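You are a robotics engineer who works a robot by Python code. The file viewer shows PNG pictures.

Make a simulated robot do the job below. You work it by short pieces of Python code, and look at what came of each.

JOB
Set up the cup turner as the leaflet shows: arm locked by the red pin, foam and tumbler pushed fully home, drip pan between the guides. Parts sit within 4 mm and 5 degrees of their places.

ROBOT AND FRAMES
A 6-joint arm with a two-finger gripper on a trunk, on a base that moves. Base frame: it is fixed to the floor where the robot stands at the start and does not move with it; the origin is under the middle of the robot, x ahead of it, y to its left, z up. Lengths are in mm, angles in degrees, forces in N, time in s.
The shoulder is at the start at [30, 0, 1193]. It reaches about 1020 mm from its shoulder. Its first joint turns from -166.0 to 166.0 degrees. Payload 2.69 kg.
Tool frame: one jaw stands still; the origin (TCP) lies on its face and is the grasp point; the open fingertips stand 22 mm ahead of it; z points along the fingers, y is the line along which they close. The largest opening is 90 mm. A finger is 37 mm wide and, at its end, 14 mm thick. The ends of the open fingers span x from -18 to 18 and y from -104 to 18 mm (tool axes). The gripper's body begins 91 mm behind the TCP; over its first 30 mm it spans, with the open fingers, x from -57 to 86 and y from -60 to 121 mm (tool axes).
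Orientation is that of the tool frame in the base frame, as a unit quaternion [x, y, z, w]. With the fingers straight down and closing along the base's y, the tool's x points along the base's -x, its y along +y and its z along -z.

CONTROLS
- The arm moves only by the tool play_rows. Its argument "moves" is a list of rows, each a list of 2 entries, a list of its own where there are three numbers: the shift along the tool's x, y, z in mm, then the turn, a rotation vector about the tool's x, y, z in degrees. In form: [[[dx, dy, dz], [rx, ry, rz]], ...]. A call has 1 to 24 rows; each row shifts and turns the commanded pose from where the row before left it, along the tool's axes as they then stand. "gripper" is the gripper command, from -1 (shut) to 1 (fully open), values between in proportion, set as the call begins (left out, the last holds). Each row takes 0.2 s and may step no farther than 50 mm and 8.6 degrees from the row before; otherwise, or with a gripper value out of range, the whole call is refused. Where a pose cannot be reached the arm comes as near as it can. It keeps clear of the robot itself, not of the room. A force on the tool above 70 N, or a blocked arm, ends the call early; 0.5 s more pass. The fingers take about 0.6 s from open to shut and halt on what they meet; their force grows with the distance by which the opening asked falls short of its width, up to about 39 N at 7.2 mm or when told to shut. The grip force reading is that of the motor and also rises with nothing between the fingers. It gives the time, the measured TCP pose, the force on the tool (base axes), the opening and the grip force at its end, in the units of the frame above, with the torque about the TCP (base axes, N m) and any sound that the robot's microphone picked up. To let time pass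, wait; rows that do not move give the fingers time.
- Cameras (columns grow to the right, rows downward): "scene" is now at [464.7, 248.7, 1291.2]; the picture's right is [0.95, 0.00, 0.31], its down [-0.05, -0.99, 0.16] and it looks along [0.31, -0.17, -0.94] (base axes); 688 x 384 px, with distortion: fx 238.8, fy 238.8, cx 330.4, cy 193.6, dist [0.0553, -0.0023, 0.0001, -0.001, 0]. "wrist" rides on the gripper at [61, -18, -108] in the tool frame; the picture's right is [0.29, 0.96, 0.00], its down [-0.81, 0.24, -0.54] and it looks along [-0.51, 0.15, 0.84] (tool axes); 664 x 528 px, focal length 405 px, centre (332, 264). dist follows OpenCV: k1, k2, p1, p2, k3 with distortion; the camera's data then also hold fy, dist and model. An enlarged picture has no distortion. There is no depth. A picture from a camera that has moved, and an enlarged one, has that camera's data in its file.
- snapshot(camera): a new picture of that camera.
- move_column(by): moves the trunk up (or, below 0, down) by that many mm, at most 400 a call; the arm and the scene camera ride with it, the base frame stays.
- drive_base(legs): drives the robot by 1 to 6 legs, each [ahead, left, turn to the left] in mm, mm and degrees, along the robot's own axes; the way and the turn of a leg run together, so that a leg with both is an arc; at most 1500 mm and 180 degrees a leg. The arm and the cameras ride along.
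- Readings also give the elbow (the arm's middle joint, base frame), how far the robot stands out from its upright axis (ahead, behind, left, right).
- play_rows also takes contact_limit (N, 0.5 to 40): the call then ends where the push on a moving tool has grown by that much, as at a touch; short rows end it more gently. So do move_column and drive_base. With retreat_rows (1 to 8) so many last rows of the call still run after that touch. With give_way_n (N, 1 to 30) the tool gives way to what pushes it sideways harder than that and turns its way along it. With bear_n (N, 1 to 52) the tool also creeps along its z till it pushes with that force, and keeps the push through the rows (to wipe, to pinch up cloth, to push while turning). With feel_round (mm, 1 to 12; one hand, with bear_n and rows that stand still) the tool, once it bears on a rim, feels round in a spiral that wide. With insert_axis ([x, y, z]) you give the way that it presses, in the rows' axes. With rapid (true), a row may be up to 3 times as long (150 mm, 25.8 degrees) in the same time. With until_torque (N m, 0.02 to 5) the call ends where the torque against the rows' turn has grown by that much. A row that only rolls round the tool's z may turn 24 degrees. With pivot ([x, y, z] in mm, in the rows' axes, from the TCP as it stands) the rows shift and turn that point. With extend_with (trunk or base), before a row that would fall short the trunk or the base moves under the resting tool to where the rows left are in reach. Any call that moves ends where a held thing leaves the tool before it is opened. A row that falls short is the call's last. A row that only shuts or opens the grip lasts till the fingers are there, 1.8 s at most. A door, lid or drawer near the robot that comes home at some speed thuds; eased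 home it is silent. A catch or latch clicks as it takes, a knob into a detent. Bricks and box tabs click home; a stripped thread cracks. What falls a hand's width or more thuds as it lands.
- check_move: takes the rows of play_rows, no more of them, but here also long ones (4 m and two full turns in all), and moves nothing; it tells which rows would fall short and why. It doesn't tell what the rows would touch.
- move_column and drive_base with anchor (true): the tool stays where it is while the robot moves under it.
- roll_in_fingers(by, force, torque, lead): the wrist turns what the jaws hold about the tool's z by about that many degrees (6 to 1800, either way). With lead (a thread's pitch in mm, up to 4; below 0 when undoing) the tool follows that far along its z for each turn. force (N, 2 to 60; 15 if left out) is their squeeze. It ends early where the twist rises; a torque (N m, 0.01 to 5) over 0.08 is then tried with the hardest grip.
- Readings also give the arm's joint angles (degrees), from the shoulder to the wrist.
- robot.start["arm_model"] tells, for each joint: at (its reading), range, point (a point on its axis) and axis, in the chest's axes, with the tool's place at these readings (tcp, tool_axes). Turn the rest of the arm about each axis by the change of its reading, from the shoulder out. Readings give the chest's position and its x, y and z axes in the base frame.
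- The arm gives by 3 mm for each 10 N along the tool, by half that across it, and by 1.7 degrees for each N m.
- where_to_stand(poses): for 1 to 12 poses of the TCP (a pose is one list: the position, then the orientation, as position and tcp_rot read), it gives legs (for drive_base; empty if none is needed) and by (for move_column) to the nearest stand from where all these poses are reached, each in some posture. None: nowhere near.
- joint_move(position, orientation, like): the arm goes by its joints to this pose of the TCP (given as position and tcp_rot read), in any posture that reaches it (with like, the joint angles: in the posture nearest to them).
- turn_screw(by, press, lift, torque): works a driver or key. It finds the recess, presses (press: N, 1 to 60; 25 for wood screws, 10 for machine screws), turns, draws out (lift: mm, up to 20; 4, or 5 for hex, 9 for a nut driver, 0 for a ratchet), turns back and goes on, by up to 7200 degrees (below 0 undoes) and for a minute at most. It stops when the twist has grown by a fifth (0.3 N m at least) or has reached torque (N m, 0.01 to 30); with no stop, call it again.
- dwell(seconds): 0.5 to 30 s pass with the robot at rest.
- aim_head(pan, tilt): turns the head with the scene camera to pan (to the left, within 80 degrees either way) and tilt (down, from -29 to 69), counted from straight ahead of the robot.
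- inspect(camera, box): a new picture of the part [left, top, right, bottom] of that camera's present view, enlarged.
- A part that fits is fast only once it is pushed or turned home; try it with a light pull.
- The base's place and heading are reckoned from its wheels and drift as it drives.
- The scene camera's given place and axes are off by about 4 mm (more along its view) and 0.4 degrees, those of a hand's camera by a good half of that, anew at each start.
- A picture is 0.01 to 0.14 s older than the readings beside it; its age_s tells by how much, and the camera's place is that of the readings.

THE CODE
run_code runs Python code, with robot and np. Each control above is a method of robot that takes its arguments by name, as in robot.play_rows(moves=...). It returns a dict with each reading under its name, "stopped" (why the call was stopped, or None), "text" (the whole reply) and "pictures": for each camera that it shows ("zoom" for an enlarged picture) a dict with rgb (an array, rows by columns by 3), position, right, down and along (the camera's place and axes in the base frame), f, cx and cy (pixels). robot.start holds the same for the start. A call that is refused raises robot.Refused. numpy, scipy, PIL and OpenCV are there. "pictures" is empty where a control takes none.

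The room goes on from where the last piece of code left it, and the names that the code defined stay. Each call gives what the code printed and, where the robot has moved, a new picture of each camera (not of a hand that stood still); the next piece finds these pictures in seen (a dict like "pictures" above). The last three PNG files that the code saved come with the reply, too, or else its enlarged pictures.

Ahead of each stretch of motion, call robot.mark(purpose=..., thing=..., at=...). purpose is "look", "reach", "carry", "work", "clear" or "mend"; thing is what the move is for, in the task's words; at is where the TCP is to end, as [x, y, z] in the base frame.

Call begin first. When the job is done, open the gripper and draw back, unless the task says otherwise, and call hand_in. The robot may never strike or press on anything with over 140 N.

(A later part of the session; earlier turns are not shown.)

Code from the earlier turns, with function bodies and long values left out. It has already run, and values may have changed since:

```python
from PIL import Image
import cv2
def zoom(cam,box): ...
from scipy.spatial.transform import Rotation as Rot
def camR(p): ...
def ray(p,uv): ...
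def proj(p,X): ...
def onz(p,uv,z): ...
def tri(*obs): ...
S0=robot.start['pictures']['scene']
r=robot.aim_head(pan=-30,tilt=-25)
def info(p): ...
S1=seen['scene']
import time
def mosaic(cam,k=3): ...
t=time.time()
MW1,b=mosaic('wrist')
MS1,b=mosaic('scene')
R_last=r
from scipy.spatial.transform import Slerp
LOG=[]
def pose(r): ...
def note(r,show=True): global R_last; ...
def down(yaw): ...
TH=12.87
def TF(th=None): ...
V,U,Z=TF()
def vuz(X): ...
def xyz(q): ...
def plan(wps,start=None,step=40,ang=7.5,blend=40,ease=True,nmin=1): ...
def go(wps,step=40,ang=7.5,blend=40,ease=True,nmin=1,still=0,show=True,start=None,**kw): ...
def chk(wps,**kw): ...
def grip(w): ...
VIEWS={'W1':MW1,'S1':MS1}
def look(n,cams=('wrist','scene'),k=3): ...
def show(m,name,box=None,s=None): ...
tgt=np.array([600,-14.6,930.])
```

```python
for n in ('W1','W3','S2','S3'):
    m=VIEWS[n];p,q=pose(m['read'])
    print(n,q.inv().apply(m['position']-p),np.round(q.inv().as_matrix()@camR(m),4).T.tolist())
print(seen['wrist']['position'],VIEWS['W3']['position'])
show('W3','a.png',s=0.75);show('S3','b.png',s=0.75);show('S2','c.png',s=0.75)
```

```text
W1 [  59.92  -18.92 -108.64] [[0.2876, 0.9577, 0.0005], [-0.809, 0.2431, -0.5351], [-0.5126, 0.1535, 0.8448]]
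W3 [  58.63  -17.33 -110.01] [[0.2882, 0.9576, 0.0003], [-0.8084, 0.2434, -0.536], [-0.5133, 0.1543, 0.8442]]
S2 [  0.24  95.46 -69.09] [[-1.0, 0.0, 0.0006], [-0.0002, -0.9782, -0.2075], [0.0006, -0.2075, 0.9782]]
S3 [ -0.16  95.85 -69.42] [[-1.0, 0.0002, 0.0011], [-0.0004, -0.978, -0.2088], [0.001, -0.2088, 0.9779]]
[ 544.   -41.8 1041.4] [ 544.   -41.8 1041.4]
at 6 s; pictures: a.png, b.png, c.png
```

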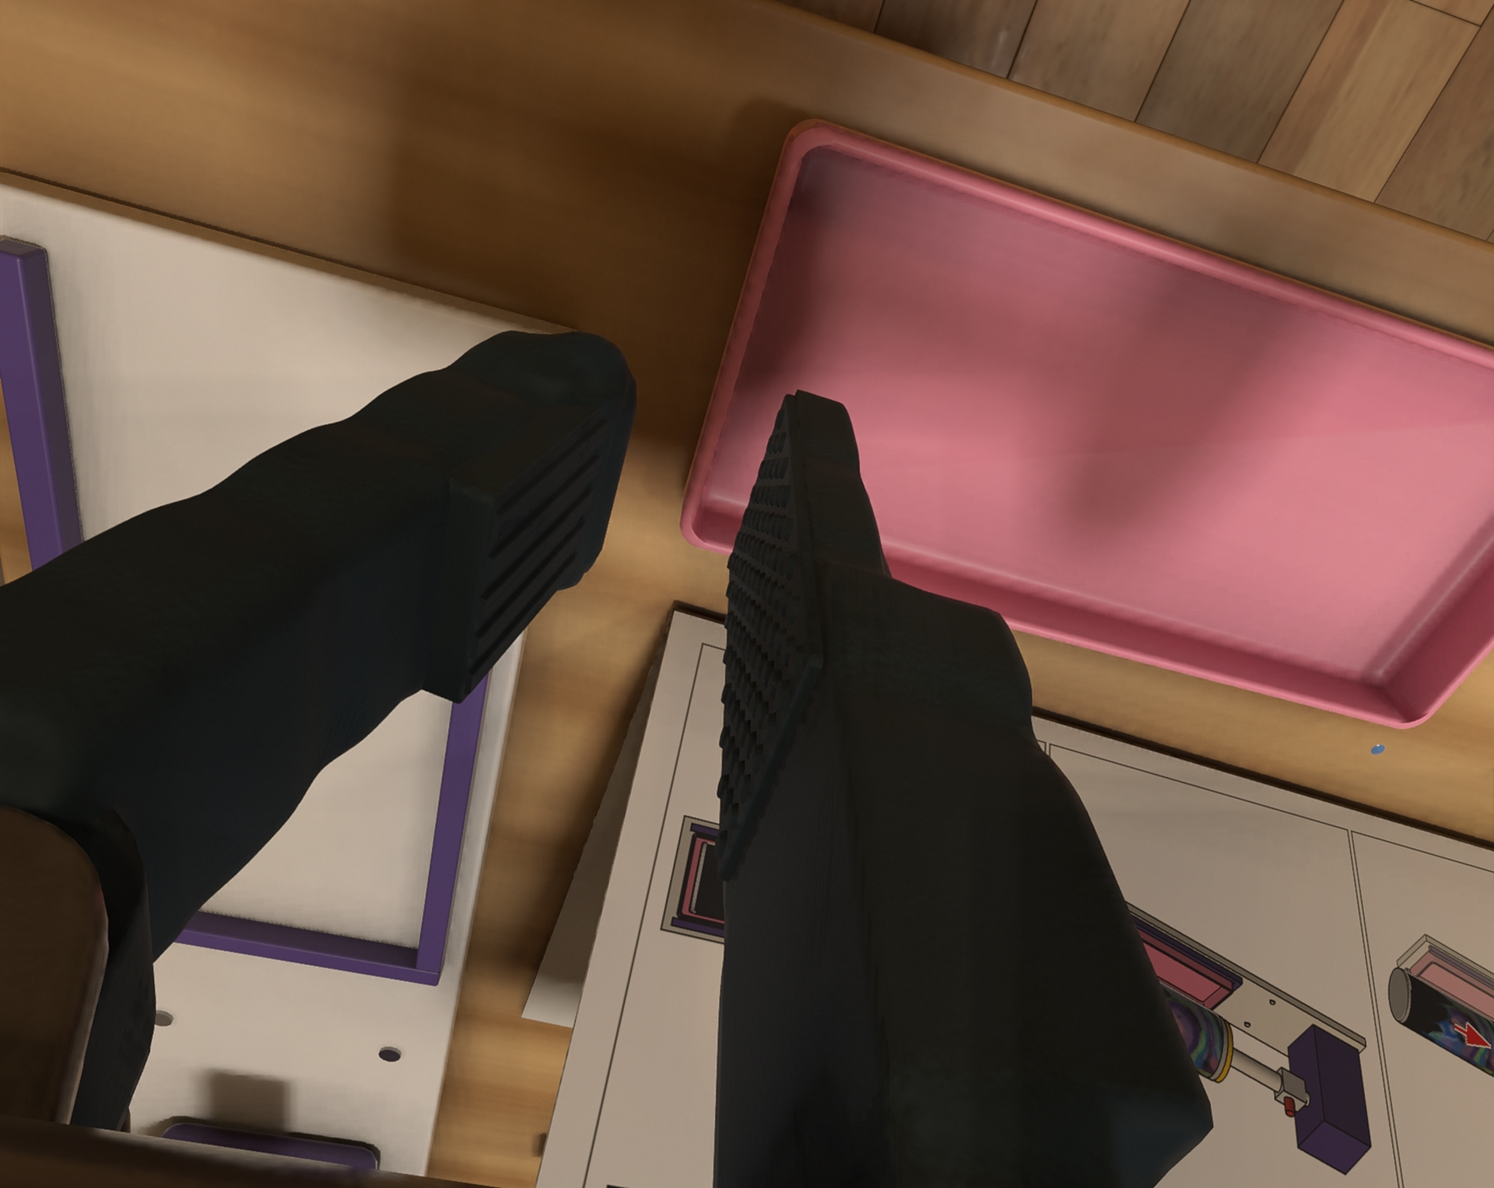

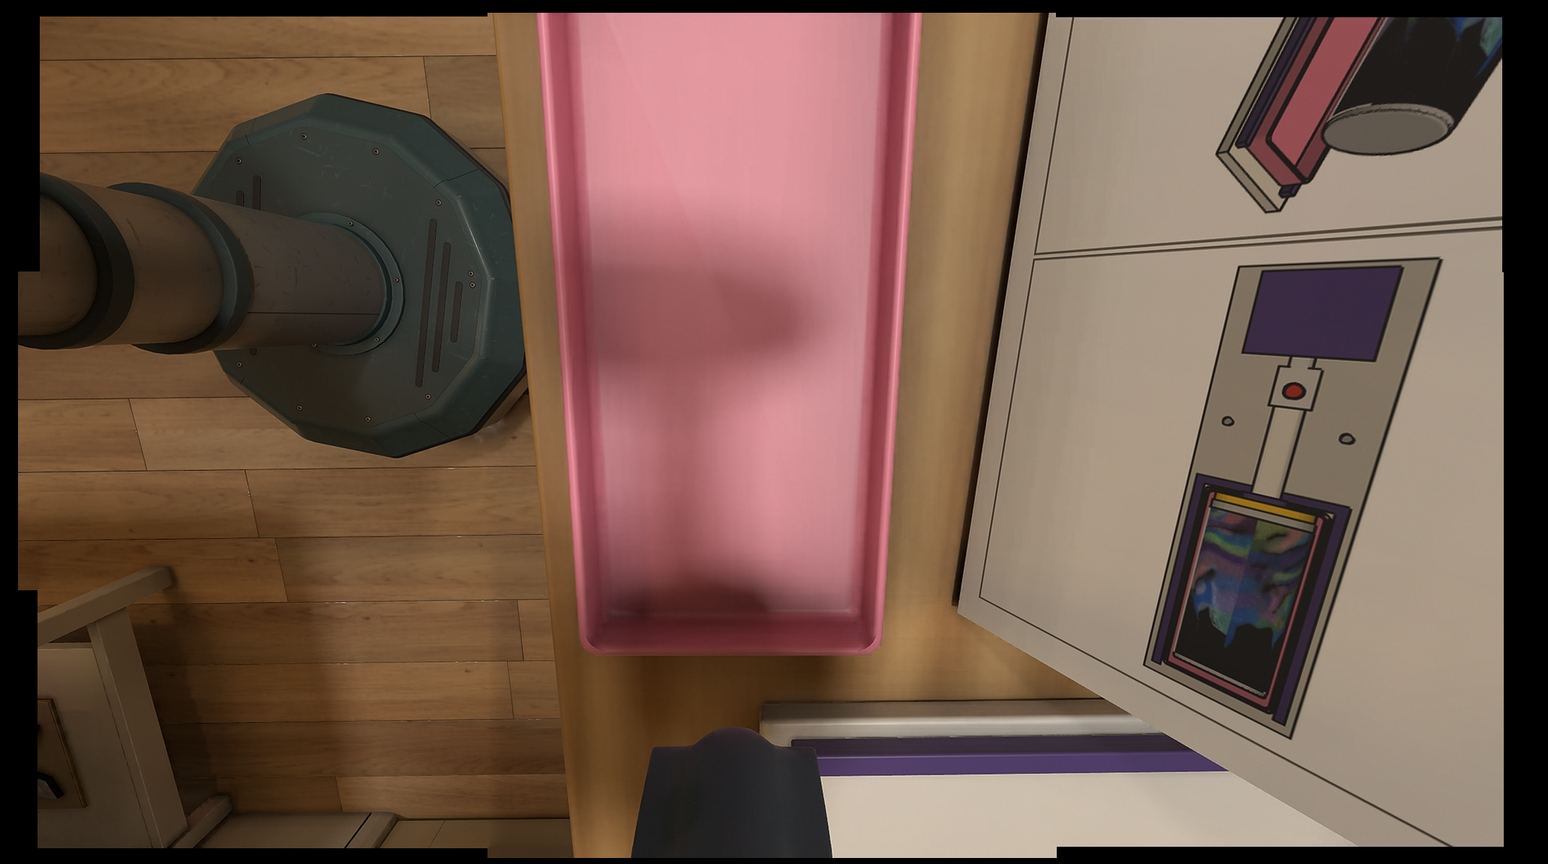

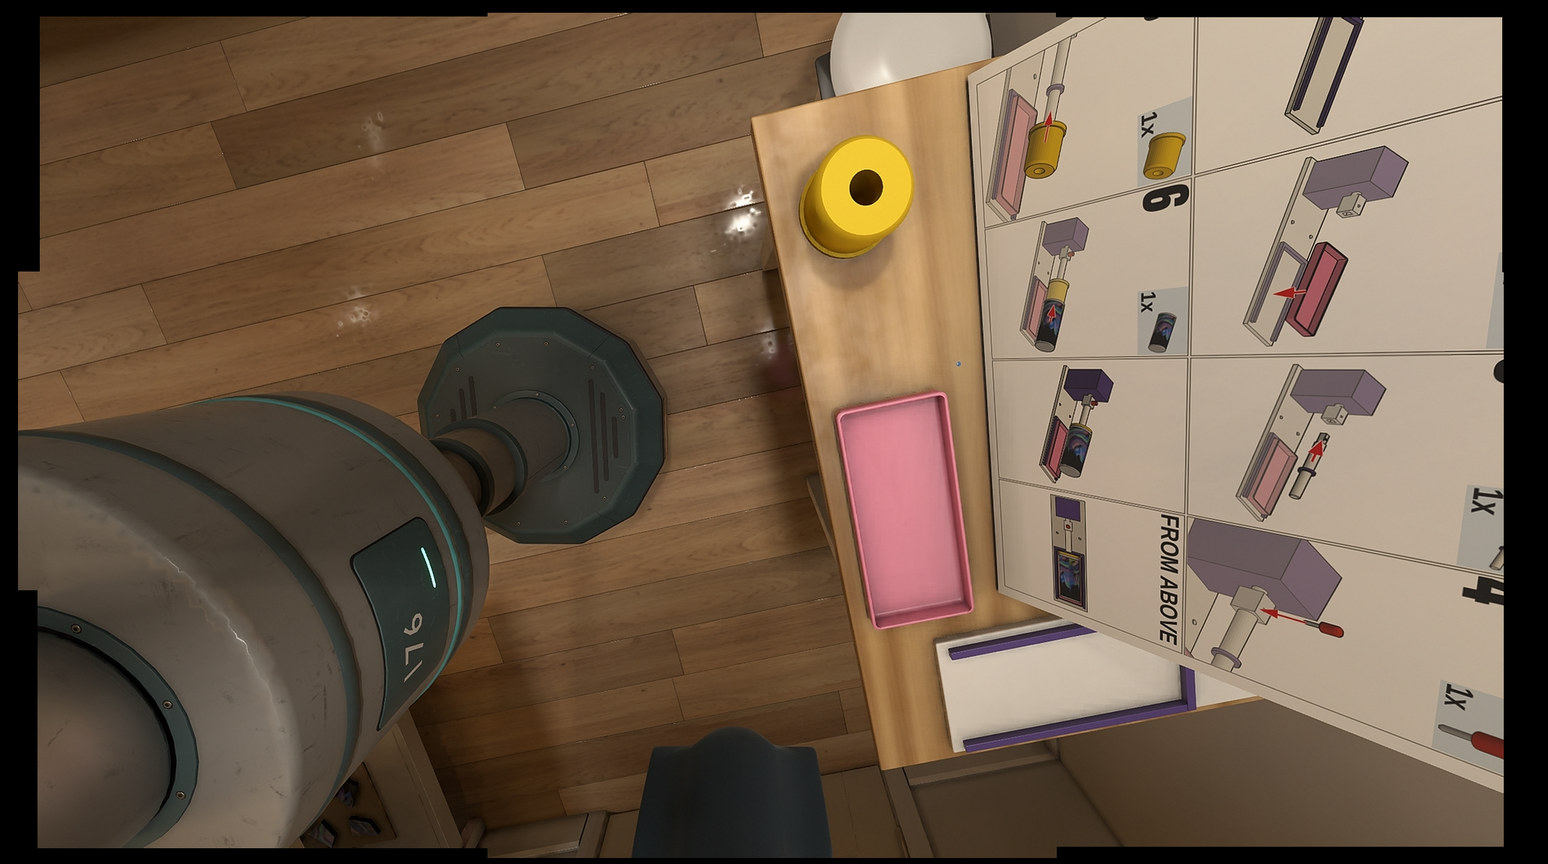

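```python
W1m,W3m,S2m,S3m=[VIEWS[n] for n in ('W1','W3','S2','S3')]
k=lambda x,y:((x+.5)/.75-.5,(y+.5)/.75-.5)
pts={'frameBR':{'W1':(550,686),'W3':k(702,644),'S2':k(1006,586),'S3':k(979.5,597)},
'frame2':{'W1':(779,713),'W3':k(1048,743),'S2':k(999.5,479.5),'S3':k(1035,256.5)},
'bead':{'W3':k(1378,749),'S2':k(958.5,364)},
'screwR':{'W1':(327,1024),'W3':k(162,1018)},
'leafBR':{'W1':(533,672),'W3':k(674,610),'S2':k(999,591),'S3':k(958,613)},
'tabNR':{'W1':(45,323),'S2':k(881,770)},'tabNL':{'W1':(1576,429),'S2':k(751,119)},
'guideLin':{'W1':(384,558),'S2':k(951,660)},
'guideRin':{'W1':(157,544),'W3':k(22,256)},
}
for n,o in pts.items():
    X,e=tri(*[(VIEWS[a],b) for a,b in o.items()]);print(n,vuz(X),e)
    if len(o)==4:
        for c in 'WS':
            X,e=tri(*[(VIEWS[a],b) for a,b in o.items() if a[0]==c]);print('   ',c,vuz(X),e)
        X,e=tri(*[(VIEWS[a],b) for a,b in o.items() if a[1]=='3']);print('    3',vuz(X),e)
WT={'position':np.array([60,-18.,-108.7]),'right':np.array([0.2879,0.9577,0.0004]),'down':np.array([-0.8087,0.2432,-0.5355]),'along':np.array([-0.513,0.1539,0.8445]),'f':W3m['f'],'cx':W3m['cx'],'cy':W3m['cy']}
def onplane(p,uv,n,c):
    o,d=ray(p,uv);n=np.array(n,float);return o+d*(c-n@o)/(n@d)
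for q in [(797,391),(785,398),(822,660),(722,880),(728,570),(748,490),(810,540)]:
    print(q,onplane(WT,k(*q),[0,1,0],0.5))
print(WT['f'],proj(WT,[[0,0,0],[0,0,22],[18,0,0],[-18,0,0]])*.75)
g=(255*(W3m['rgb']/255.)**0.45).astype(np.uint8);show(g,'a.png',box=(400,380,1500,1300))
```

```text
frameBR [ 654.21 -135.49  849.17] [1.43, 2.36, 1.41, 0.98]
    W [ 652.81 -135.86  853.06] [1.29, 1.29]
    S [ 652.44 -133.15  851.14] [0.22, 0.22]
    3 [ 655.16 -135.28  849.29] [1.56, 1.56]
frame2 [660.01 -35.36 851.06] [1.23, 1.92, 1.18, 0.99]
    W [659.88 -36.42 852.2 ] [1.22, 1.22]
    S [659.12 -34.38 851.73] [0.42, 0.42]
    3 [661.83 -34.58 849.79] [1.16, 1.16]
bead [644.97  66.85 839.01] [1.5, 1.5]
screwR [ 858.6  -276.58  854.43] [0.25, 0.25]
leafBR [ 650.82 -144.36  842.15] [1.58, 2.18, 2.27, 0.52]
    W [ 649.35 -144.62  846.73] [0.89, 0.89]
    S [ 651.32 -145.46  838.22] [0.88, 0.88]
    3 [ 651.28 -144.16  843.1 ] [1.32, 1.32]
tabNR [ 514.98 -314.65  835.17] [1.42, 1.42]
tabNL [518.11 288.68 826.16] [0.51, 0.51]
guideLin [ 595.62 -195.31  852.05] [1.38, 1.38]
guideRin [ 651.43 -375.25  726.39] [0.82, 0.82]
(797, 391) [21.61  0.5   7.85]
(785, 398) [17.4   0.5  16.12]
(822, 660) [ 19.59   0.5  -49.33]
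(722, 880) [-10.07   0.5  -47.56]
(728, 570) [-11.87   0.5   15.17]
(748, 490) [-0.87  0.5  22.29]
(810, 540) [ 20.06   0.5  -30.17]
1215.3000000000002 [[746.68 555.02]
 [746.73 485.39]
 [787.37 437.68]
 [711.58 656.25]]
at 6 s; pictures: a.png
```

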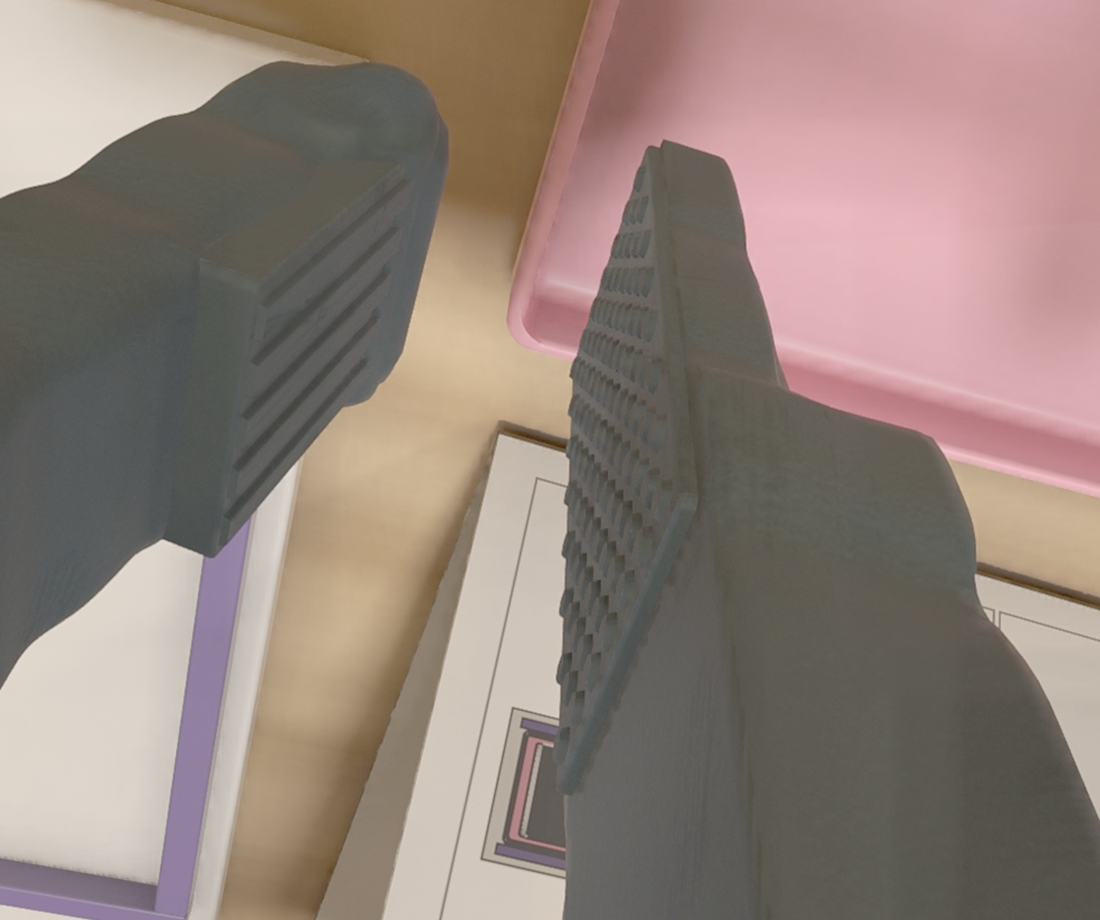

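```python
from scipy.optimize import least_squares
from scipy.sparse import lil_matrix
A=tri((W1m,(550,686)),(S2m,k(1006,586)),(S3m,k(979.5,597)))[0];B=tri((W1m,(779,713)),(S2m,k(999.5,479.5)),(S3m,k(1035,256.5)))[0]
C,e=tri((W1m,(728,996)),(S2m,k(1187,514)));print(vuz(C),e)
D,e=tri((W1m,(1436,790)),(S2m,k(976,85)));print(vuz(D),e)
E,e=tri((W1m,(307,1437)),(S0,(541,323)));print(vuz(E),e)
P=np.array([A,B,C,D,E]);n=np.linalg.svd(P-P.mean(0))[2][2];n*=np.sign(n[2]);e1=np.cross(n,Z);e1/=np.linalg.norm(e1);e1*=np.sign(-e1[1]);e2=np.cross(n,e1);print(n,e1,e2)
LO=P.mean(0)+e1*((D-P.mean(0))@e1-15)+e2*((E-P.mean(0))@e2+5)
def ortho(m,O,a,b,w,h,s):
    gx,gy=np.meshgrid(np.arange(w)*s,np.arange(h)*s)
    X=O+gx[...,None]*a+gy[...,None]*b; c=(X-m['position'])@camR(m)
    zc=np.where(c[...,2]>1,c[...,2],1e-6)
    return cv2.remap(m['rgb'],np.clip(c[...,0]/zc*m['f']+m['cx'],-10,1e4).astype(np.float32),np.clip(c[...,1]/zc*m['f']+m['cy'],-10,1e4).astype(np.float32),cv2.INTER_CUBIC)
PL={'leaf':(LO,e1,-e2,1100,800,0.4)}
def tracks(plane,names,win=20,srch=30,nmax=150,thr=0.8):
    O,a,b,w,h,s=plane
    G={n:cv2.GaussianBlur(cv2.cvtColor(ortho(VIEWS[n],*plane),cv2.COLOR_RGB2GRAY).astype(np.float32),(0,0),1.0) for n in names}
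    used=np.full((h,w),255,np.uint8);T=[]
    for ref in names:
        mask=used&cv2.erode((G[ref]>3).astype(np.uint8)*255,np.ones((2*win+3,)*2,np.uint8))
        c=cv2.goodFeaturesToTrack(G[ref],nmax,0.02,win*1.3,mask=mask,blockSize=9)
        if c is None: continue
        for x,y in c[:,0].astype(int):
            if min(x,y,w-1-x,h-1-y)<win+1: continue
            t=G[ref][y-win:y+win+1,x-win:x+win+1];o={ref:(x,y)}
            for n in names:
                if n==ref: continue
                x0=max(0,x-win-srch);y0=max(0,y-win-srch)
                R=cv2.matchTemplate(G[n][y0:y+win+srch+1,x0:x+win+srch+1],t,cv2.TM_CCOEFF_NORMED)
                _,mv,_,(i,j)=cv2.minMaxLoc(R)
                if mv<thr or i in(0,R.shape[1]-1) or j in(0,R.shape[0]-1): continue
                R2=R.copy();R2[max(0,j-5):j+6,max(0,i-5):i+6]=-1
                if R2.max()>mv-0.06: continue
                dx=.5*(R[j,i-1]-R[j,i+1])/(R[j,i-1]-2*mv+R[j,i+1]);dy=.5*(R[j-1,i]-R[j+1,i])/(R[j-1,i]-2*mv+R[j+1,i])
                o[n]=(x0+i+dx+win,y0+j+dy+win)
            if len(o)>1:
                T.append({n:proj(VIEWS[n],O+a*s*q[0]+b*s*q[1])[0] for n,q in o.items()});cv2.circle(used,(int(x),int(y)),win,0,-1)
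    return T
names=['W1','S1','S2','W3','S3']
TL=tracks(PL['leaf'],['S3','W3','S2','W1','S1'],thr=0.88)
PL['floor']=(np.array([-300,1400,0.]),np.array([1.,0,0]),np.array([0,-1.,0]),800,1100,2.0)
TFl=tracks(PL['floor'],names,thr=0.75,srch=15)
from collections import Counter
print(Counter(tuple(sorted(t)) for t in TL));print(Counter(tuple(sorted(t)) for t in TFl))
for m in VIEWS.values(): m.setdefault('raw',(np.array(m['position']),Rot.from_matrix(camR(m))))
def freeBA(names,T,sp=3,sr=0.4):
    T=[{n:v for n,v in t.items() if n in names} for t in T];T=[t for t in T if len(t)>1]
    ci=np.array([names.index(n) for t in T for n in t]);pi=np.array([i for i,t in enumerate(T) for n in t]);uv=np.array([t[n] for t in T for n in t])
    f=np.array([VIEWS[n]['f'] for n in names])[ci];cc=np.array([[VIEWS[n]['cx'],VIEWS[n]['cy']] for n in names])[ci]
    dn=np.c_[(uv-cc)/f[:,None],np.ones(len(uv))]
    def rp(Ps,Rs):
        d=np.einsum('nij,nj->ni',Rs[ci],dn);d/=np.linalg.norm(d,axis=1)[:,None];o=Ps[ci]
        M0=np.eye(3)-d[:,:,None]*d[:,None,:];w=np.ones(len(d))
        for _ in range(2):
            M=M0*w[:,None,None];A=np.zeros((len(T),3,3));b=np.zeros((len(T),3));np.add.at(A,pi,M);np.add.at(b,pi,np.einsum('nij,nj->ni',M,o))
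            X=np.linalg.solve(A+1e-12*np.eye(3),b[...,None])[...,0];w=(f/np.linalg.norm(X[pi]-o,axis=1))**2
        c=np.einsum('nji,nj->ni',Rs[ci],X[pi]-o)
        return (c[:,:2]/c[:,2:]-dn[:,:2])*f[:,None],X
    return rp,ci,pi,T
rp,ci,pi,T=freeBA(names,TL+TFl)
P0=np.array([VIEWS[n]['raw'][0] for n in names]);R0=Rot.concatenate([VIEWS[n]['raw'][1] for n in names])
def rob(e,s=0.5):
    n=np.linalg.norm(e,axis=1,keepdims=True)/s+1e-9; return (e/s*np.sqrt(np.log1p(n**2))/n).ravel()
def F(x):
    x=x.reshape(-1,6);e,X=rp(P0+R0.apply(x[:,:3]),(R0*Rot.from_rotvec(np.radians(x[:,3:]))).as_matrix())
    return np.r_[rob(e),(x[:,:3]/2).ravel(),(x[:,3:]/.25).ravel()]
s=least_squares(F,np.zeros(6*len(names)));x=s.x.reshape(-1,6);print(names);print(x)
e,X=rp(P0+R0.apply(x[:,:3]),(R0*Rot.from_rotvec(np.radians(x[:,3:]))).as_matrix());print(np.percentile(np.linalg.norm(e,axis=1),[50,80,95]),np.percentile(X[len(TL):,2],[25,50,75]))
```

```text
[731.39 -42.54 955.96] [0.58, 0.58]
[683.31 268.46 843.56] [0.2, 0.2]
[ 809.12 -160.29 1095.91] [1.31, 1.31]
[-0.84 -0.13  0.53] [ 0.15 -0.99 -0.  ] [0.52 0.08 0.85]
Counter({('S1', 'S2'): 68, ('S2', 'W1'): 53, ('S2', 'S3', 'W1'): 20, ('S1', 'S2', 'W3'): 15, ('S1', 'S2', 'W1'): 15, ('S2', 'W1', 'W3'): 7, ('S2', 'S3', 'W1', 'W3'): 6, ('S1', 'S2', 'W1', 'W3'): 2, ('S3', 'W3'): 2, ('S1', 'W1'): 2, ('S2', 'S3'): 1, ('S2', 'W3'): 1})
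Counter({('S1', 'S2'): 7, ('S2', 'S3'): 7, ('S1', 'W1'): 5, ('S1', 'S2', 'W1'): 1, ('W1', 'W3'): 1})
['W1', 'S1', 'S2', 'W3', 'S3']
[[ 2.49  0.06 -0.48 -0.07 -0.11  0.13]
 [ 1.1   1.3  -0.27 -0.2   0.18 -0.05]
 [ 0.18  1.48 -0.88 -0.05  0.05 -0.1 ]
 [ 0.92 -0.73  2.57  0.13  0.27 -0.08]
 [-0.79  0.93 -0.48 -0.04 -0.   -0.08]]
[0.08 0.28 9.79] [ 2.78  6.17 13.27]
at 6 s; pictures: none, as the robot has not moved
```

```python
Pn=P0+R0.apply(x[:,:3]);Rn=R0*Rot.from_rotvec(np.radians(x[:,3:]))
for a,b in ((0,2),(3,4)):
    print(Rn[a].inv().apply(Pn[b]-Pn[a]),np.degrees((Rn[a].inv()*Rn[b]).as_rotvec()),'raw',R0[a].inv().apply(P0[b]-P0[a]),np.degrees((R0[a].inv()*R0[b]).as_rotvec()))
# rig model
WNOM=(np.array([59.3,-18.1,-109.3]),Rot.from_matrix(camR(WT)))
def station(n): return tuple(VIEWS[n]['read']['position'])
def mount(n): return 'W' if n[0]=='W' else 'S%d_%d'%tuple(np.round(VIEWS[n]['read']['head pan, tilt']))
MOUNT={};STAT={}
def rv(a): return Rot.from_rotvec(np.radians(a))
def rigBA(names,T,apply=True,floor=None,sp=1.0,sr=0.15,groups=None):
    rp,ci,pi,T=freeBA(names,T)
    sts=list(dict.fromkeys(station(n) for n in names));mts=list(dict.fromkeys(mount(n) for n in names))
    si=[sts.index(station(n)) for n in names];mi=[mts.index(mount(n)) for n in names]
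    first=[names[si.index(i)] for i in range(len(sts))]
    SP=np.array(sts);SR=Rot.concatenate([pose(VIEWS[n]['read'])[1] for n in first])
    MP=[];MR=[]
    for j in range(len(mts)):
        ii=[i for i in range(len(names)) if mi[i]==j]
        MP.append(np.mean([SR[si[i]].inv().apply(VIEWS[names[i]]['raw'][0]-SP[si[i]]) for i in ii],0));MR.append(Rot.concatenate([SR[si[i]].inv()*VIEWS[names[i]]['raw'][1] for i in ii]).mean())
    MP=np.array(MP);MR=Rot.concatenate(MR);ns=len(sts);nm=len(mts)
    g=np.array([VIEWS[n].get('grp',0) for n in first]);gs=sorted(set(g));gi=np.array([gs.index(a) for a in g]);ng=len(gs)-1
    def un(x):
        a=x[:6*ns].reshape(-1,6);b=x[6*ns:6*(ns+nm)].reshape(-1,6);c=np.r_[x[6*(ns+nm):].reshape(-1,6),np.zeros((1,6))]
        G=rv(c[gi,3:]);sp_=G.apply(SP+a[:,:3]-[0,0,900])+[0,0,900]+c[gi,:3];sr_=G*rv(a[:,3:])*SR;mp=MP+b[:,:3];mr=MR*rv(b[:,3:])
        return a,b,c,sp_,sr_,mp,mr,sp_[si]+sr_[si].apply(mp[mi]),sr_[si]*mr[mi]
    sm=np.array([[1.5]*3+[.2]*3 if m=='W' else [3]*3+[.4]*3 for m in mts])
    def F(x):
        a,b,c,_,_,_,_,Ps,Rs=un(x);e,X=rp(Ps,Rs.as_matrix())
        return np.r_[rob(e),(a[:,:3]/sp).ravel(),(a[:,3:]/sr).ravel(),(b/sm).ravel(),(c/[10,10,.5,.1,.1,1.5]).ravel()]
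    s=least_squares(F,np.zeros(6*(ns+nm+ng)),max_nfev=60);a,b,c,sp_,sr_,mp,mr,Ps,Rs=un(s.x);e,X=rp(Ps,Rs.as_matrix())
    print('px',np.percentile(np.linalg.norm(e,axis=1),[50,80,95]))
    for i in range(ns): print('st',first[i],a[i])
    for j in range(nm): print('mt',mts[j],b[j],mp[j])
    if ng: print('groups',c)
    if apply:
        for j in range(nm): MOUNT[mts[j]]=(mp[j],mr[j])
        for i,n in enumerate(names):
            M=Rs[i].as_matrix();VIEWS[n].update(position=Ps[i],right=M[:,0],down=M[:,1],along=M[:,2],tcp=(sp_[si[i]],sr_[si[i]]))
    return X,e,pi
X,e,pi=rigBA(names,TL+TFl);print(np.percentile(X[len(TL):,2],[25,50,75]))
for n,o in pts.items():
    X,e=tri(*[(VIEWS[a],b) for a,b in o.items()]);print(n,vuz(X),e)
```

```text
[88.93 55.04 80.86] [ 14.19 -40.38  98.93] raw [92.4  54.93 81.56] [ 14.15 -40.42  99.21]
[89.53 53.87 78.56] [ 13.87 -40.68  99.27] raw [91.44 53.32 81.91] [ 14.15 -40.58  99.18]
px [ 0.08  0.31 10.1 ]
st W1 [ 0.06 -0.32  0.37  0.01 -0.04 -0.  ]
st W3 [-0.06  0.32 -0.37 -0.07  0.01 -0.01]
mt W [ 0.41  1.01  0.2   0.04 -0.07  0.01] [  59.68  -17.11 -109.13]
mt S-30_-25 [-1.61 -1.69 -0.1  -0.13  0.12 -0.14] [ -37.51  149.51 -101.07]
mt S0_12 [-0.62 -2.31 -0.7   0.01  0.09 -0.27] [ -0.58  93.35 -69.96]
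[-5.75 -1.27  7.75]
frameBR [ 654.45 -136.    850.16] [0.14, 0.27, 0.79, 0.39]
frame2 [660.56 -36.26 850.94] [0.59, 0.46, 0.83, 0.14]
bead [644.74  65.04 839.04] [0.16, 0.16]
screwR [ 866.19 -280.32  848.38] [0.24, 0.24]
leafBR [ 651.04 -144.8   843.29] [0.51, 0.49, 0.55, 0.44]
tabNR [ 516.34 -313.04  839.27] [0.28, 0.28]
tabNL [516.43 282.65 839.75] [0.27, 0.27]
guideLin [ 595.53 -192.97  857.97] [0.04, 0.04]
guideRin [ 618.86 -322.48  802.78] [0.45, 0.45]
at 6 s; pictures: none, as the robot has not moved
```

```python
def top(n,v0,v1,u0,u1,z,s=0.25,g=10,gam=0.8):
    """top view: up = +v, right = -u"""
    w=int((u1-u0)/s);h=int((v1-v0)/s)
    im=ortho(VIEWS[n],xyz([v1,u1,z]),-U,-V,w,h,s);im=(255*(im/255.)**gam).astype(np.uint8);o=im.copy()
    for u in range(int(np.ceil(u0/g)*g),int(u1)+1,g):
        x=int(round((u1-u)/s));cv2.line(o,(x,0),(x,h),(0,255,255),1)
    for v in range(int(np.ceil(v0/g)*g),int(v1)+1,g):
        y=int(round((v1-v)/s));cv2.line(o,(0,y),(w,y),(0,255,255),1)
    im=cv2.addWeighted(im,.75,o,.25,0)
    for u in range(int(np.ceil(u0/(2*g))*2*g),int(u1)+1,2*g): cv2.putText(im,str(u),(int((u1-u)/s)+1,12),0,.4,(0,255,0),1)
    for v in range(int(np.ceil(v0/(2*g))*2*g),int(v1)+1,2*g): cv2.putText(im,str(v),(0,int((v1-v)/s)-2),0,.4,(0,255,0),1)
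    cv2.putText(im,n+' z%g'%z,(w//2-30,h-6),0,.5,(255,255,0),1)
    return im
show(np.hstack([top(n,520,640,-165,-85,860,0.2) for n in ('W1','S2','W3','S3')]),'a.png')
show(np.hstack([top(n,520,640,0,80,860,0.2) for n in ('W1','S2','W3')]),'b.png')
show(np.hstack([top(n,570,820,-315,-165,858,0.28) for n in ('W1','S2','W3')]),'c.png')
```

```text
at 6 s; pictures: a.png, b.png, c.png
```

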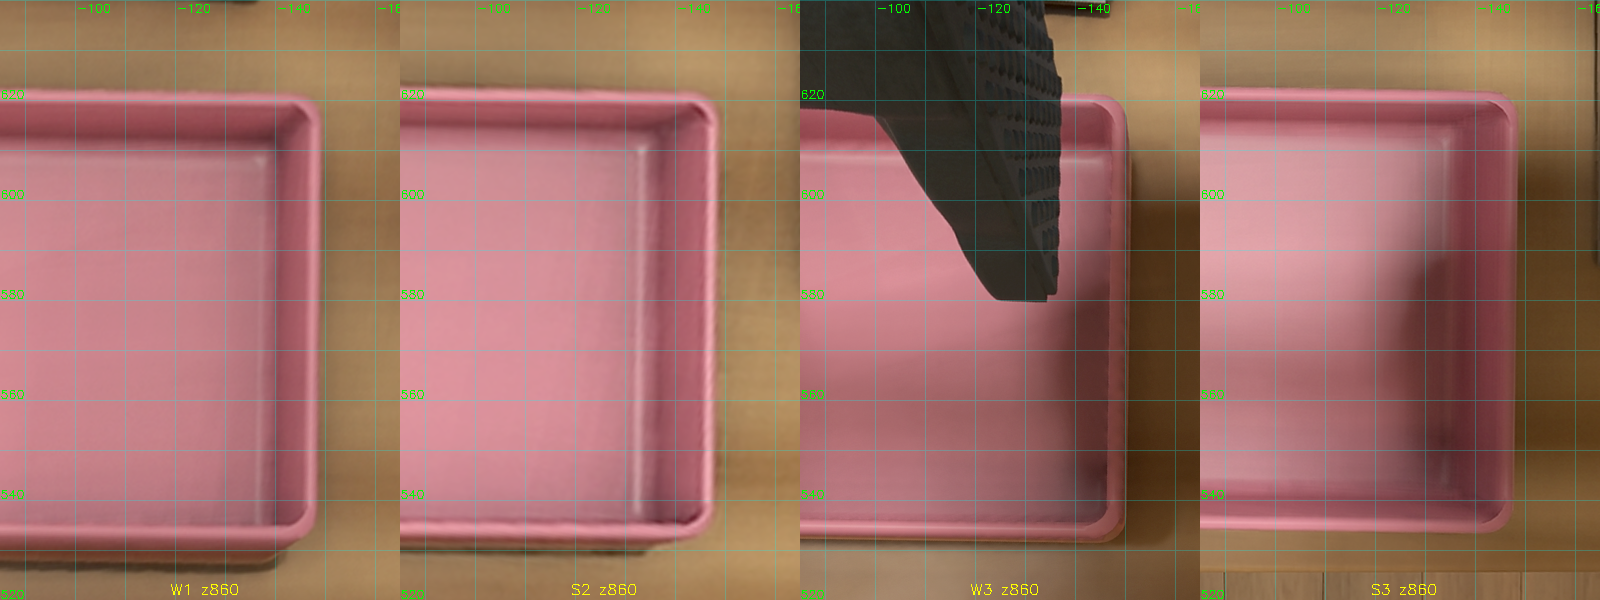

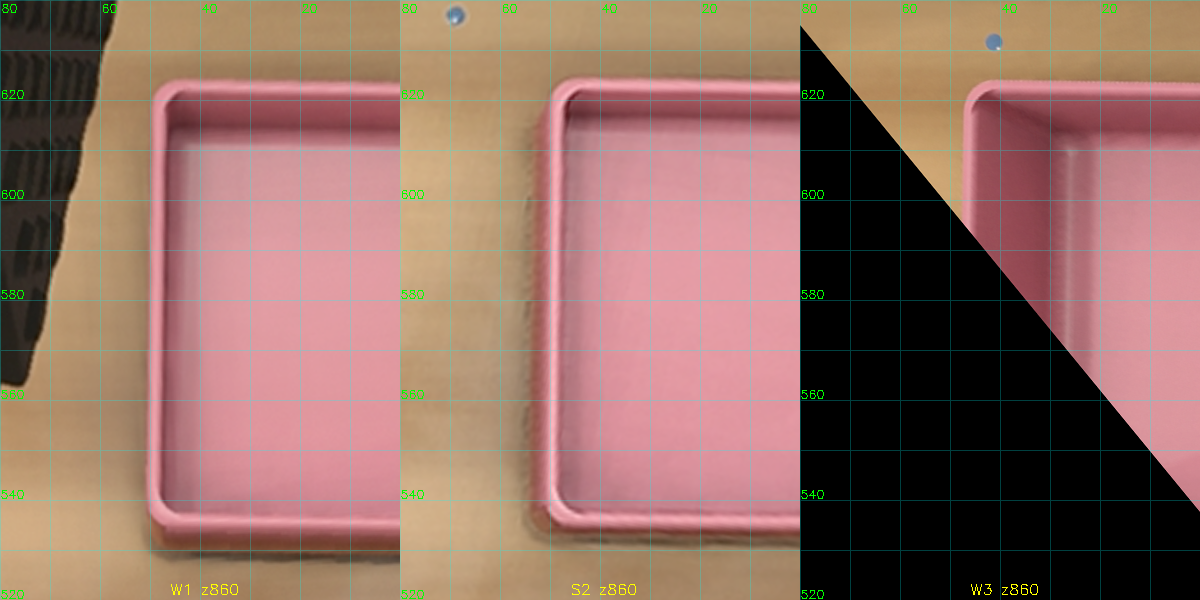

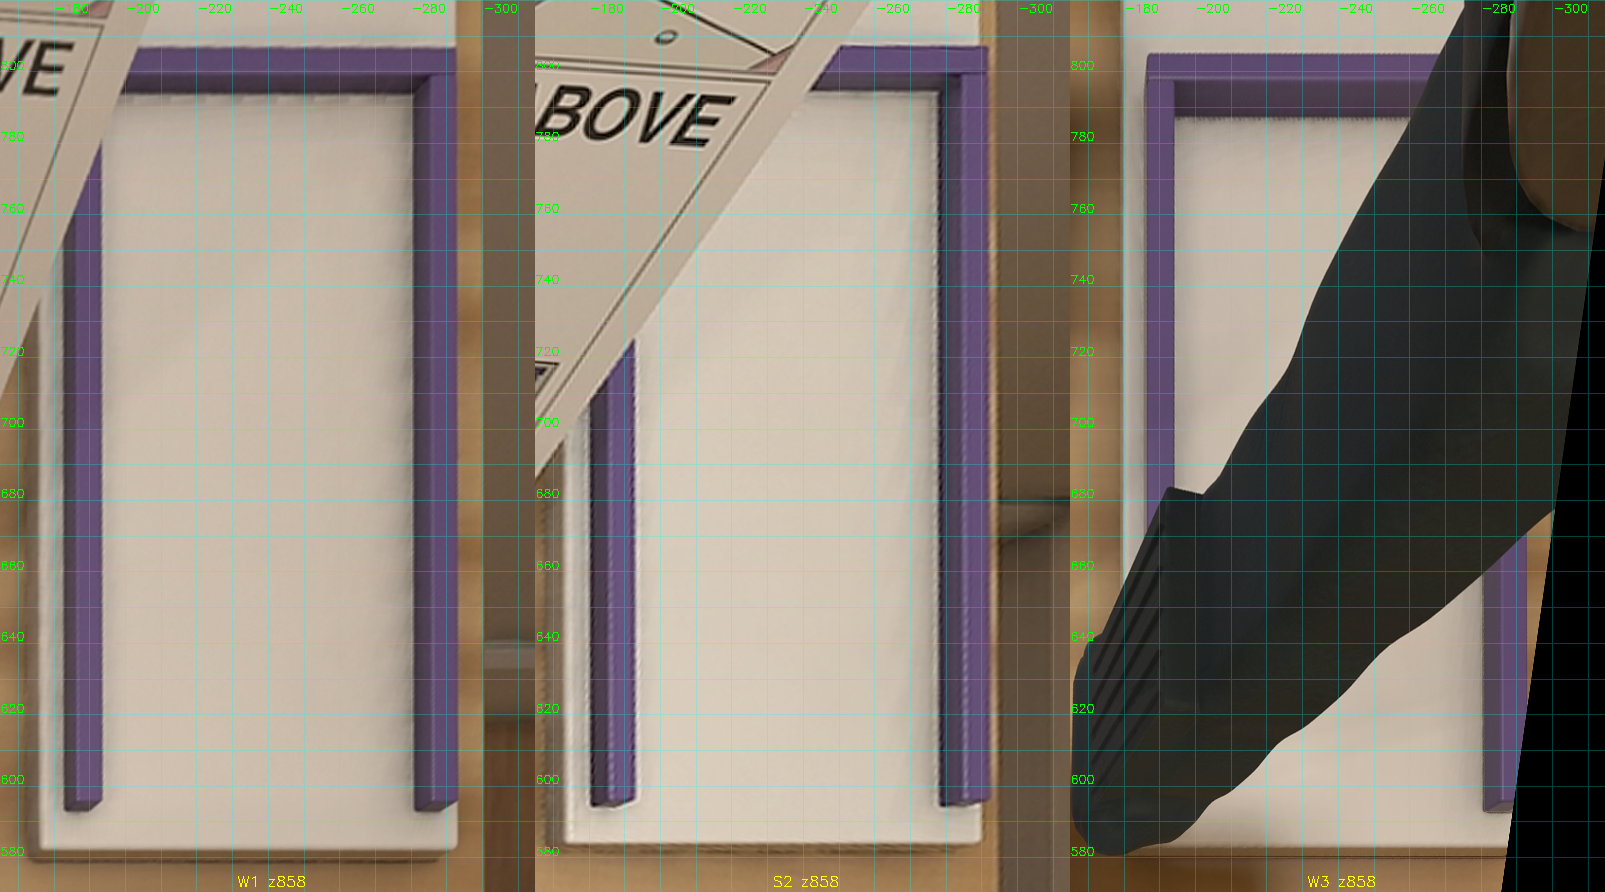

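```python
def toolcam(n):
    m=VIEWS[n];p,r=MOUNT[mount(n)];M=r.as_matrix();return dict(position=p,right=M[:,0],down=M[:,1],along=M[:,2],f=m['f'],cx=m['cx'],cy=m['cy'],rgb=m['rgb'])
def mirror(c):
    d=dict(c);s=np.array([-1,1,1])
    for a in('position','right','down','along'): d[a]=c[a]*s
    return d
wt=toolcam('W3');wm=mirror(wt);o=lambda x,y:(x+400,y+380)
print('pad rear',tri((wt,o(257,283)),(wm,o(217,555))))
print('pad front',tri((wt,o(412,168)),(wm,o(352,398))))
print('nose',tri((wt,o(447,130)),(wm,o(385,378))))
print('fixed rear',tri((wt,o(684,497)),(wm,o(562,790))))
print('fixed front',tri((wt,o(648,148)),(wm,o(571,372))))
st=toolcam('S3')
print('nub',tri((st,k(731,728)),(wt,k(748,490))),'corner',tri((st,k(652,747)),(wt,o(728,160))))
```

```text
pad rear (array([ 13.56, -29.63, -27.15]), [0.22, 0.22])
pad front (array([ 13.66, -22.25,   2.02]), [0.37, 0.37])
nose (array([ 15.29, -19.79,  10.15]), [0.11, 0.11])
fixed rear (array([ 15.07,   2.38, -43.51]), [0.03, 0.03])
fixed front (array([15.29,  2.07, 22.16]), [0.1, 0.1])
nub (array([-1.62,  3.9 , 31.23]), [3.85, 3.85]) corner (array([16.96, 11.01, 20.92]), [0.02, 0.02])
at 6 s; pictures: none, as the robot has not moved
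```

```python
def gam(m,g=0.45): 
    if isinstance(m,str): m=VIEWS[m]
    return (255*(m['rgb']/255.)**g).astype(np.uint8)
show(gam('W1'),'a.png',box=(0,250,300,900),s=1.6)
zz=zoom('wrist',[170,130,310,320]);show(gam(zz),'b.png',s=1.5);info(zz)
zz=zoom('scene',[260,310,390,384]);show(gam(zz),'c.png')
```

```text
{'position': array([ 544. ,  -41.8, 1041.4]), 'right': array([-0.48,  0.88, -0.  ]), 'down': array([0.74, 0.41, 0.54]), 'along': array([ 0.47,  0.26, -0.84]), 'f': 1125.7, 'cx': 587.7, 'cy': 372.4, 'age_s': 0.078, 'rgb': (528, 664, 3)}
at 6 s; pictures: a.png, b.png, c.png
```

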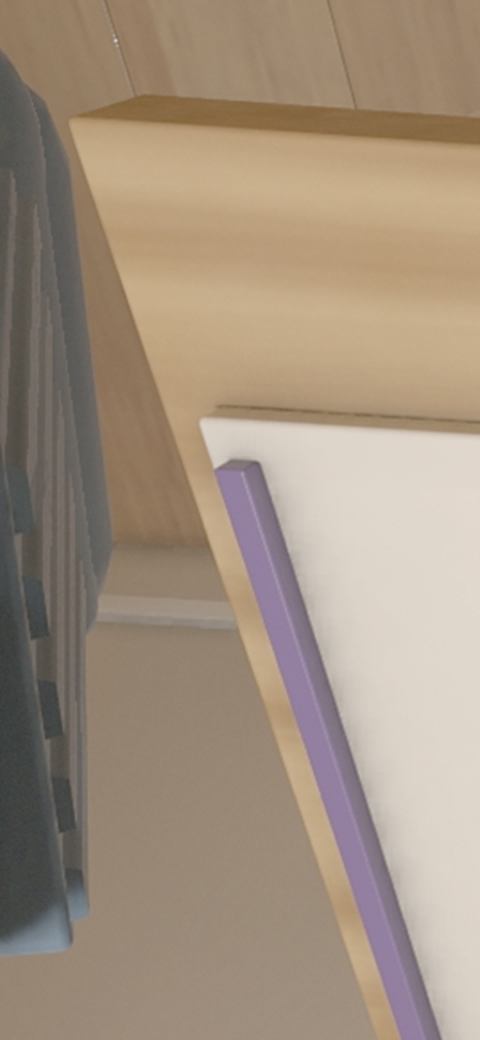

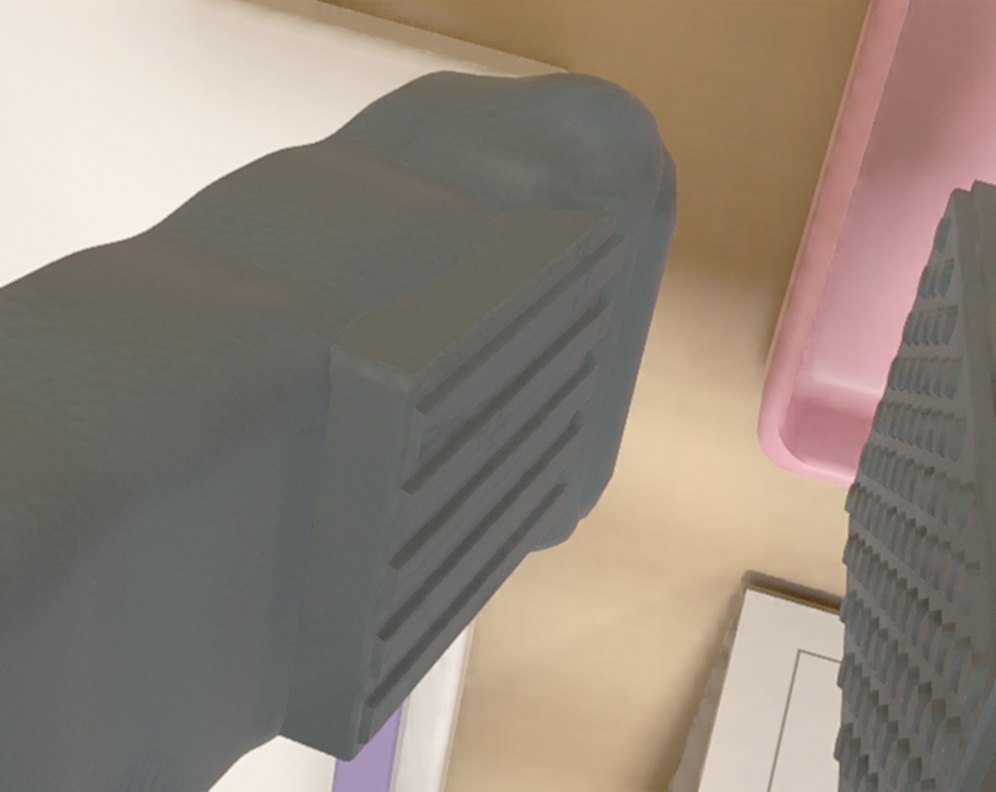

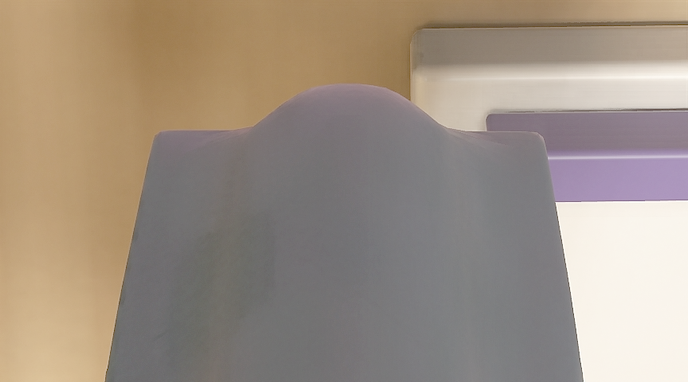

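```python
a=onplane(wt,(45,843),[1,0,0],-13.6);b=onplane(wt,(51,603),[1,0,0],-13.6);c=onplane(wt,(69,590),[1,0,0],-15.3);d=onplane(wt,(26,308),[1,0,0],15.3);print(a,b,c,d,np.linalg.norm(a-b))
print(tri((wt,(26,308)),(wm,(69,590))))
A2=np.array([[-29.63,-27.15],[-22.25,2.02]]);B2=np.array([a[1:],b[1:]])
za=A2[:,0]+1j*A2[:,1];zb=B2[:,0]+1j*B2[:,1];q=(zb[1]-zb[0])/(za[1]-za[0]);q/=abs(q);piv=(zb.mean()-q*za.mean())/(1-q);print(np.degrees(np.angle(q)),piv)
for t in (-.28,-.23,0,.1,.6,.7,.8,1):
    qq=np.exp(1j*np.angle(q)*t);print(t,np.round(piv+qq*(np.r_[za,-19.8+10.2j]-piv),1))
```

```text
[-13.6  -72.81 -31.13] [-13.6  -92.71   2.15] [-15.3  -94.69   7.91] [ 15.3  -92.     2.57] 38.78299511178253
(array([ 14.09, -93.73,   5.81]), [0.37, 0.37])
45.08170407323436 (-52.029381795057446-81.97969586096579j)
-0.28 [-18.2-33.4j  -4.6 -6.5j  -0.4 +0.9j]
-0.23 [-20.1-32.1j  -7.6 -4.7j  -3.7 +2.9j]
0 [-29.6-27.2j -22.2 +2.j  -19.8+10.2j]
0.1 [-34. -25.6j -28.9 +4.1j -27.1+12.4j]
0.6 [-57. -23.j  -63.7 +6.4j -65.2+14.8j]
0.7 [-61.6-23.5j -70.6 +5.2j -72.8+13.4j]
0.8 [-66.2-24.5j -77.4 +3.5j -80.2+11.5j]
1 [-75. -27.4j -90.5 -1.6j -94.5 +5.9j]
at 6 s; pictures: none, as the robot has not moved
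```

```python
AM=robot.start['arm_model'];JI=[0,1,3,4,5,6]
def fk(q,chest=None):
    R=Rot.identity();t=np.zeros(3);pts_=[]
    for j in JI:
        a=np.array(AM['axis'][j],float);a/=np.linalg.norm(a);p=np.array(AM['point'][j]);pts_.append(R.apply(p)+t)
        r=Rot.from_rotvec(a*np.radians(q[JI.index(j)]-AM['at'][j]));t=t+R.apply(p-r.apply(p));R=R*r
    cp,cr=chest if chest else chestnow()
    return cp+cr.apply(R.apply(AM['tcp'])+t),cr*R*Rot.from_matrix(np.array(AM['tool_axes']).T),cp+cr.apply(np.array(pts_))
def chestnow(): return np.array(R_last['chest position']),Rot.from_matrix(np.array(R_last['chest axes']).T)
def qnow(): return np.array(R_last['joint angles'])[JI]
LIM=np.array(AM['range'])[JI]
def ik(p,r,q0=None,chest=None):
    q0=qnow() if q0 is None else q0
    def f(q):
        a,b,_=fk(q,chest);return np.r_[a-p,np.degrees((b*r.inv()).as_rotvec())*4,(q-q0)*1e-3]
    s=least_squares(f,np.clip(q0,LIM[:,0]+.01,LIM[:,1]-.01),bounds=(LIM[:,0],LIM[:,1]));return s.x,float(np.linalg.norm(s.fun[:6]))
def sim(wps,start=None,q0=None,chest=None,every=3,**kw):
    rows,out=plan(wps,start,**kw);q=qnow() if q0 is None else q0
    for i,(p,r) in enumerate(out):
        q,e=ik(p,r,q,chest)
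        if i%every==0 or i==len(out)-1 or e>1: print(i,vuz(p).round(0),q.round(0),round(e,1))
    return q
print(fk(qnow())[0],R_last['position'])
def Ry(a): return Rot.from_euler('y',a,degrees=True)
def Rx(a): return Rot.from_euler('x',a,degrees=True)
def Rz(a): return Rot.from_euler('z',a,degrees=True)
phi=58
Rp=down(12.2)*Ry(-phi);Rq=down(TH+90)*Ry(-phi);print(Rp.as_matrix())
sim([(xyz([575,54,900]),Rp),(xyz([575,52,868]),Rp),(xyz([575,52,900]),Rp),(xyz([440,-150,900]),down(TH+45)*Ry(-phi)),(xyz([480,-240,900]),Rq),(xyz([598,-240,878]),Rq)])
# tip outline of the moving finger
zt_=dict(wt);zt_.update(f=zz['f'],cx=zz['cx']-.5,cy=zz['cy']-.5)
h=lambda x,y:(x/1.5,y/1.5)
print(tri((zt_,h(600,80)),(mirror(zt_),h(570,540))),tri((zt_,h(655,120)),(mirror(zt_),h(578,520))),tri((zt_,h(677,175)),(mirror(zt_),h(613,475))))
for q in [(0,1075),(80,1110),(130,1170),(140,1230)]: print(onplane(wt,q,[1,0,0],22))
```

```text
[594.53 -14.14 933.69] [598.0, -12.7, 931.5]
[[-0.52 -0.21  0.83]
 [-0.11  0.98  0.18]
 [-0.85 -0.   -0.53]]
0 [ 580. -137.  930.] [  0.  44. 102.   1.  32. -13.] 0.0
3 [578. -68. 919.] [  -6.   40.  119.  130.    3. -136.] 0.0
4 [577. -43. 915.] [  -8.   41.  124.  164.   14. -168.] 7.1
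5 [577. -18. 911.] [  -8.   42.  127.  164.   26. -169.] 20.4
6 [576.   7. 907.] [  -9.   45.  130.  164.   38. -169.] 33.8
7 [576.  32. 903.] [ -10.   49.  131.  164.   50. -171.] 46.6
8 [575.  48. 891.] [ -11.   53.  131.  164.   59. -172.] 54.9
9 [573.  50. 889.] [ -11.   54.  131.  164.   62. -172.] 55.0
10 [563.  33. 896.] [ -10.   53.  133.  164.   62. -172.] 42.0
11 [543.   4. 900.] [  -7.   51.  136.  160.   62. -172.] 39.1
12 [522. -28. 900.] [   4.   50.  135.  140.   57. -172.] 44.3
13 [500. -60. 900.] [  14.   50.  133.  122.   56. -172.] 42.4
14 [479. -92. 900.] [  22.   51.  130.  107.   55. -172.] 35.8
15 [ 458. -124.  900.] [  28.   52.  127.   93.   56. -172.] 26.1
16 [ 447. -149.  900.] [  33.   53.  123.   83.   58. -172.] 13.8
18 [ 454. -182.  900.] [  34.   56.  111.   66.   62. -167.] 0.0
21 [ 474. -225.  900.] [  32.   63.   89.   44.   77. -158.] 0.0
24 [ 556. -240.  886.] [  27.   74.   64.   41.   88. -149.] 0.0
26 [ 598. -240.  878.] [  24.   80.   51.   42.   92. -143.] 0.0
(array([  9.92,   1.53, -80.35]), [3.03, 3.03]) (array([  9.38,   2.49, -80.4 ]), [2.09, 2.09]) (array([  7.08,   3.44, -80.22]), [1.54, 1.54])
[ 22.   -40.26 -80.2 ]
[ 22.   -37.35 -80.95]
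[ 22.   -34.76 -82.79]
[ 22.   -33.36 -84.76]
at 6 s; pictures: none, as the robot has not moved
```

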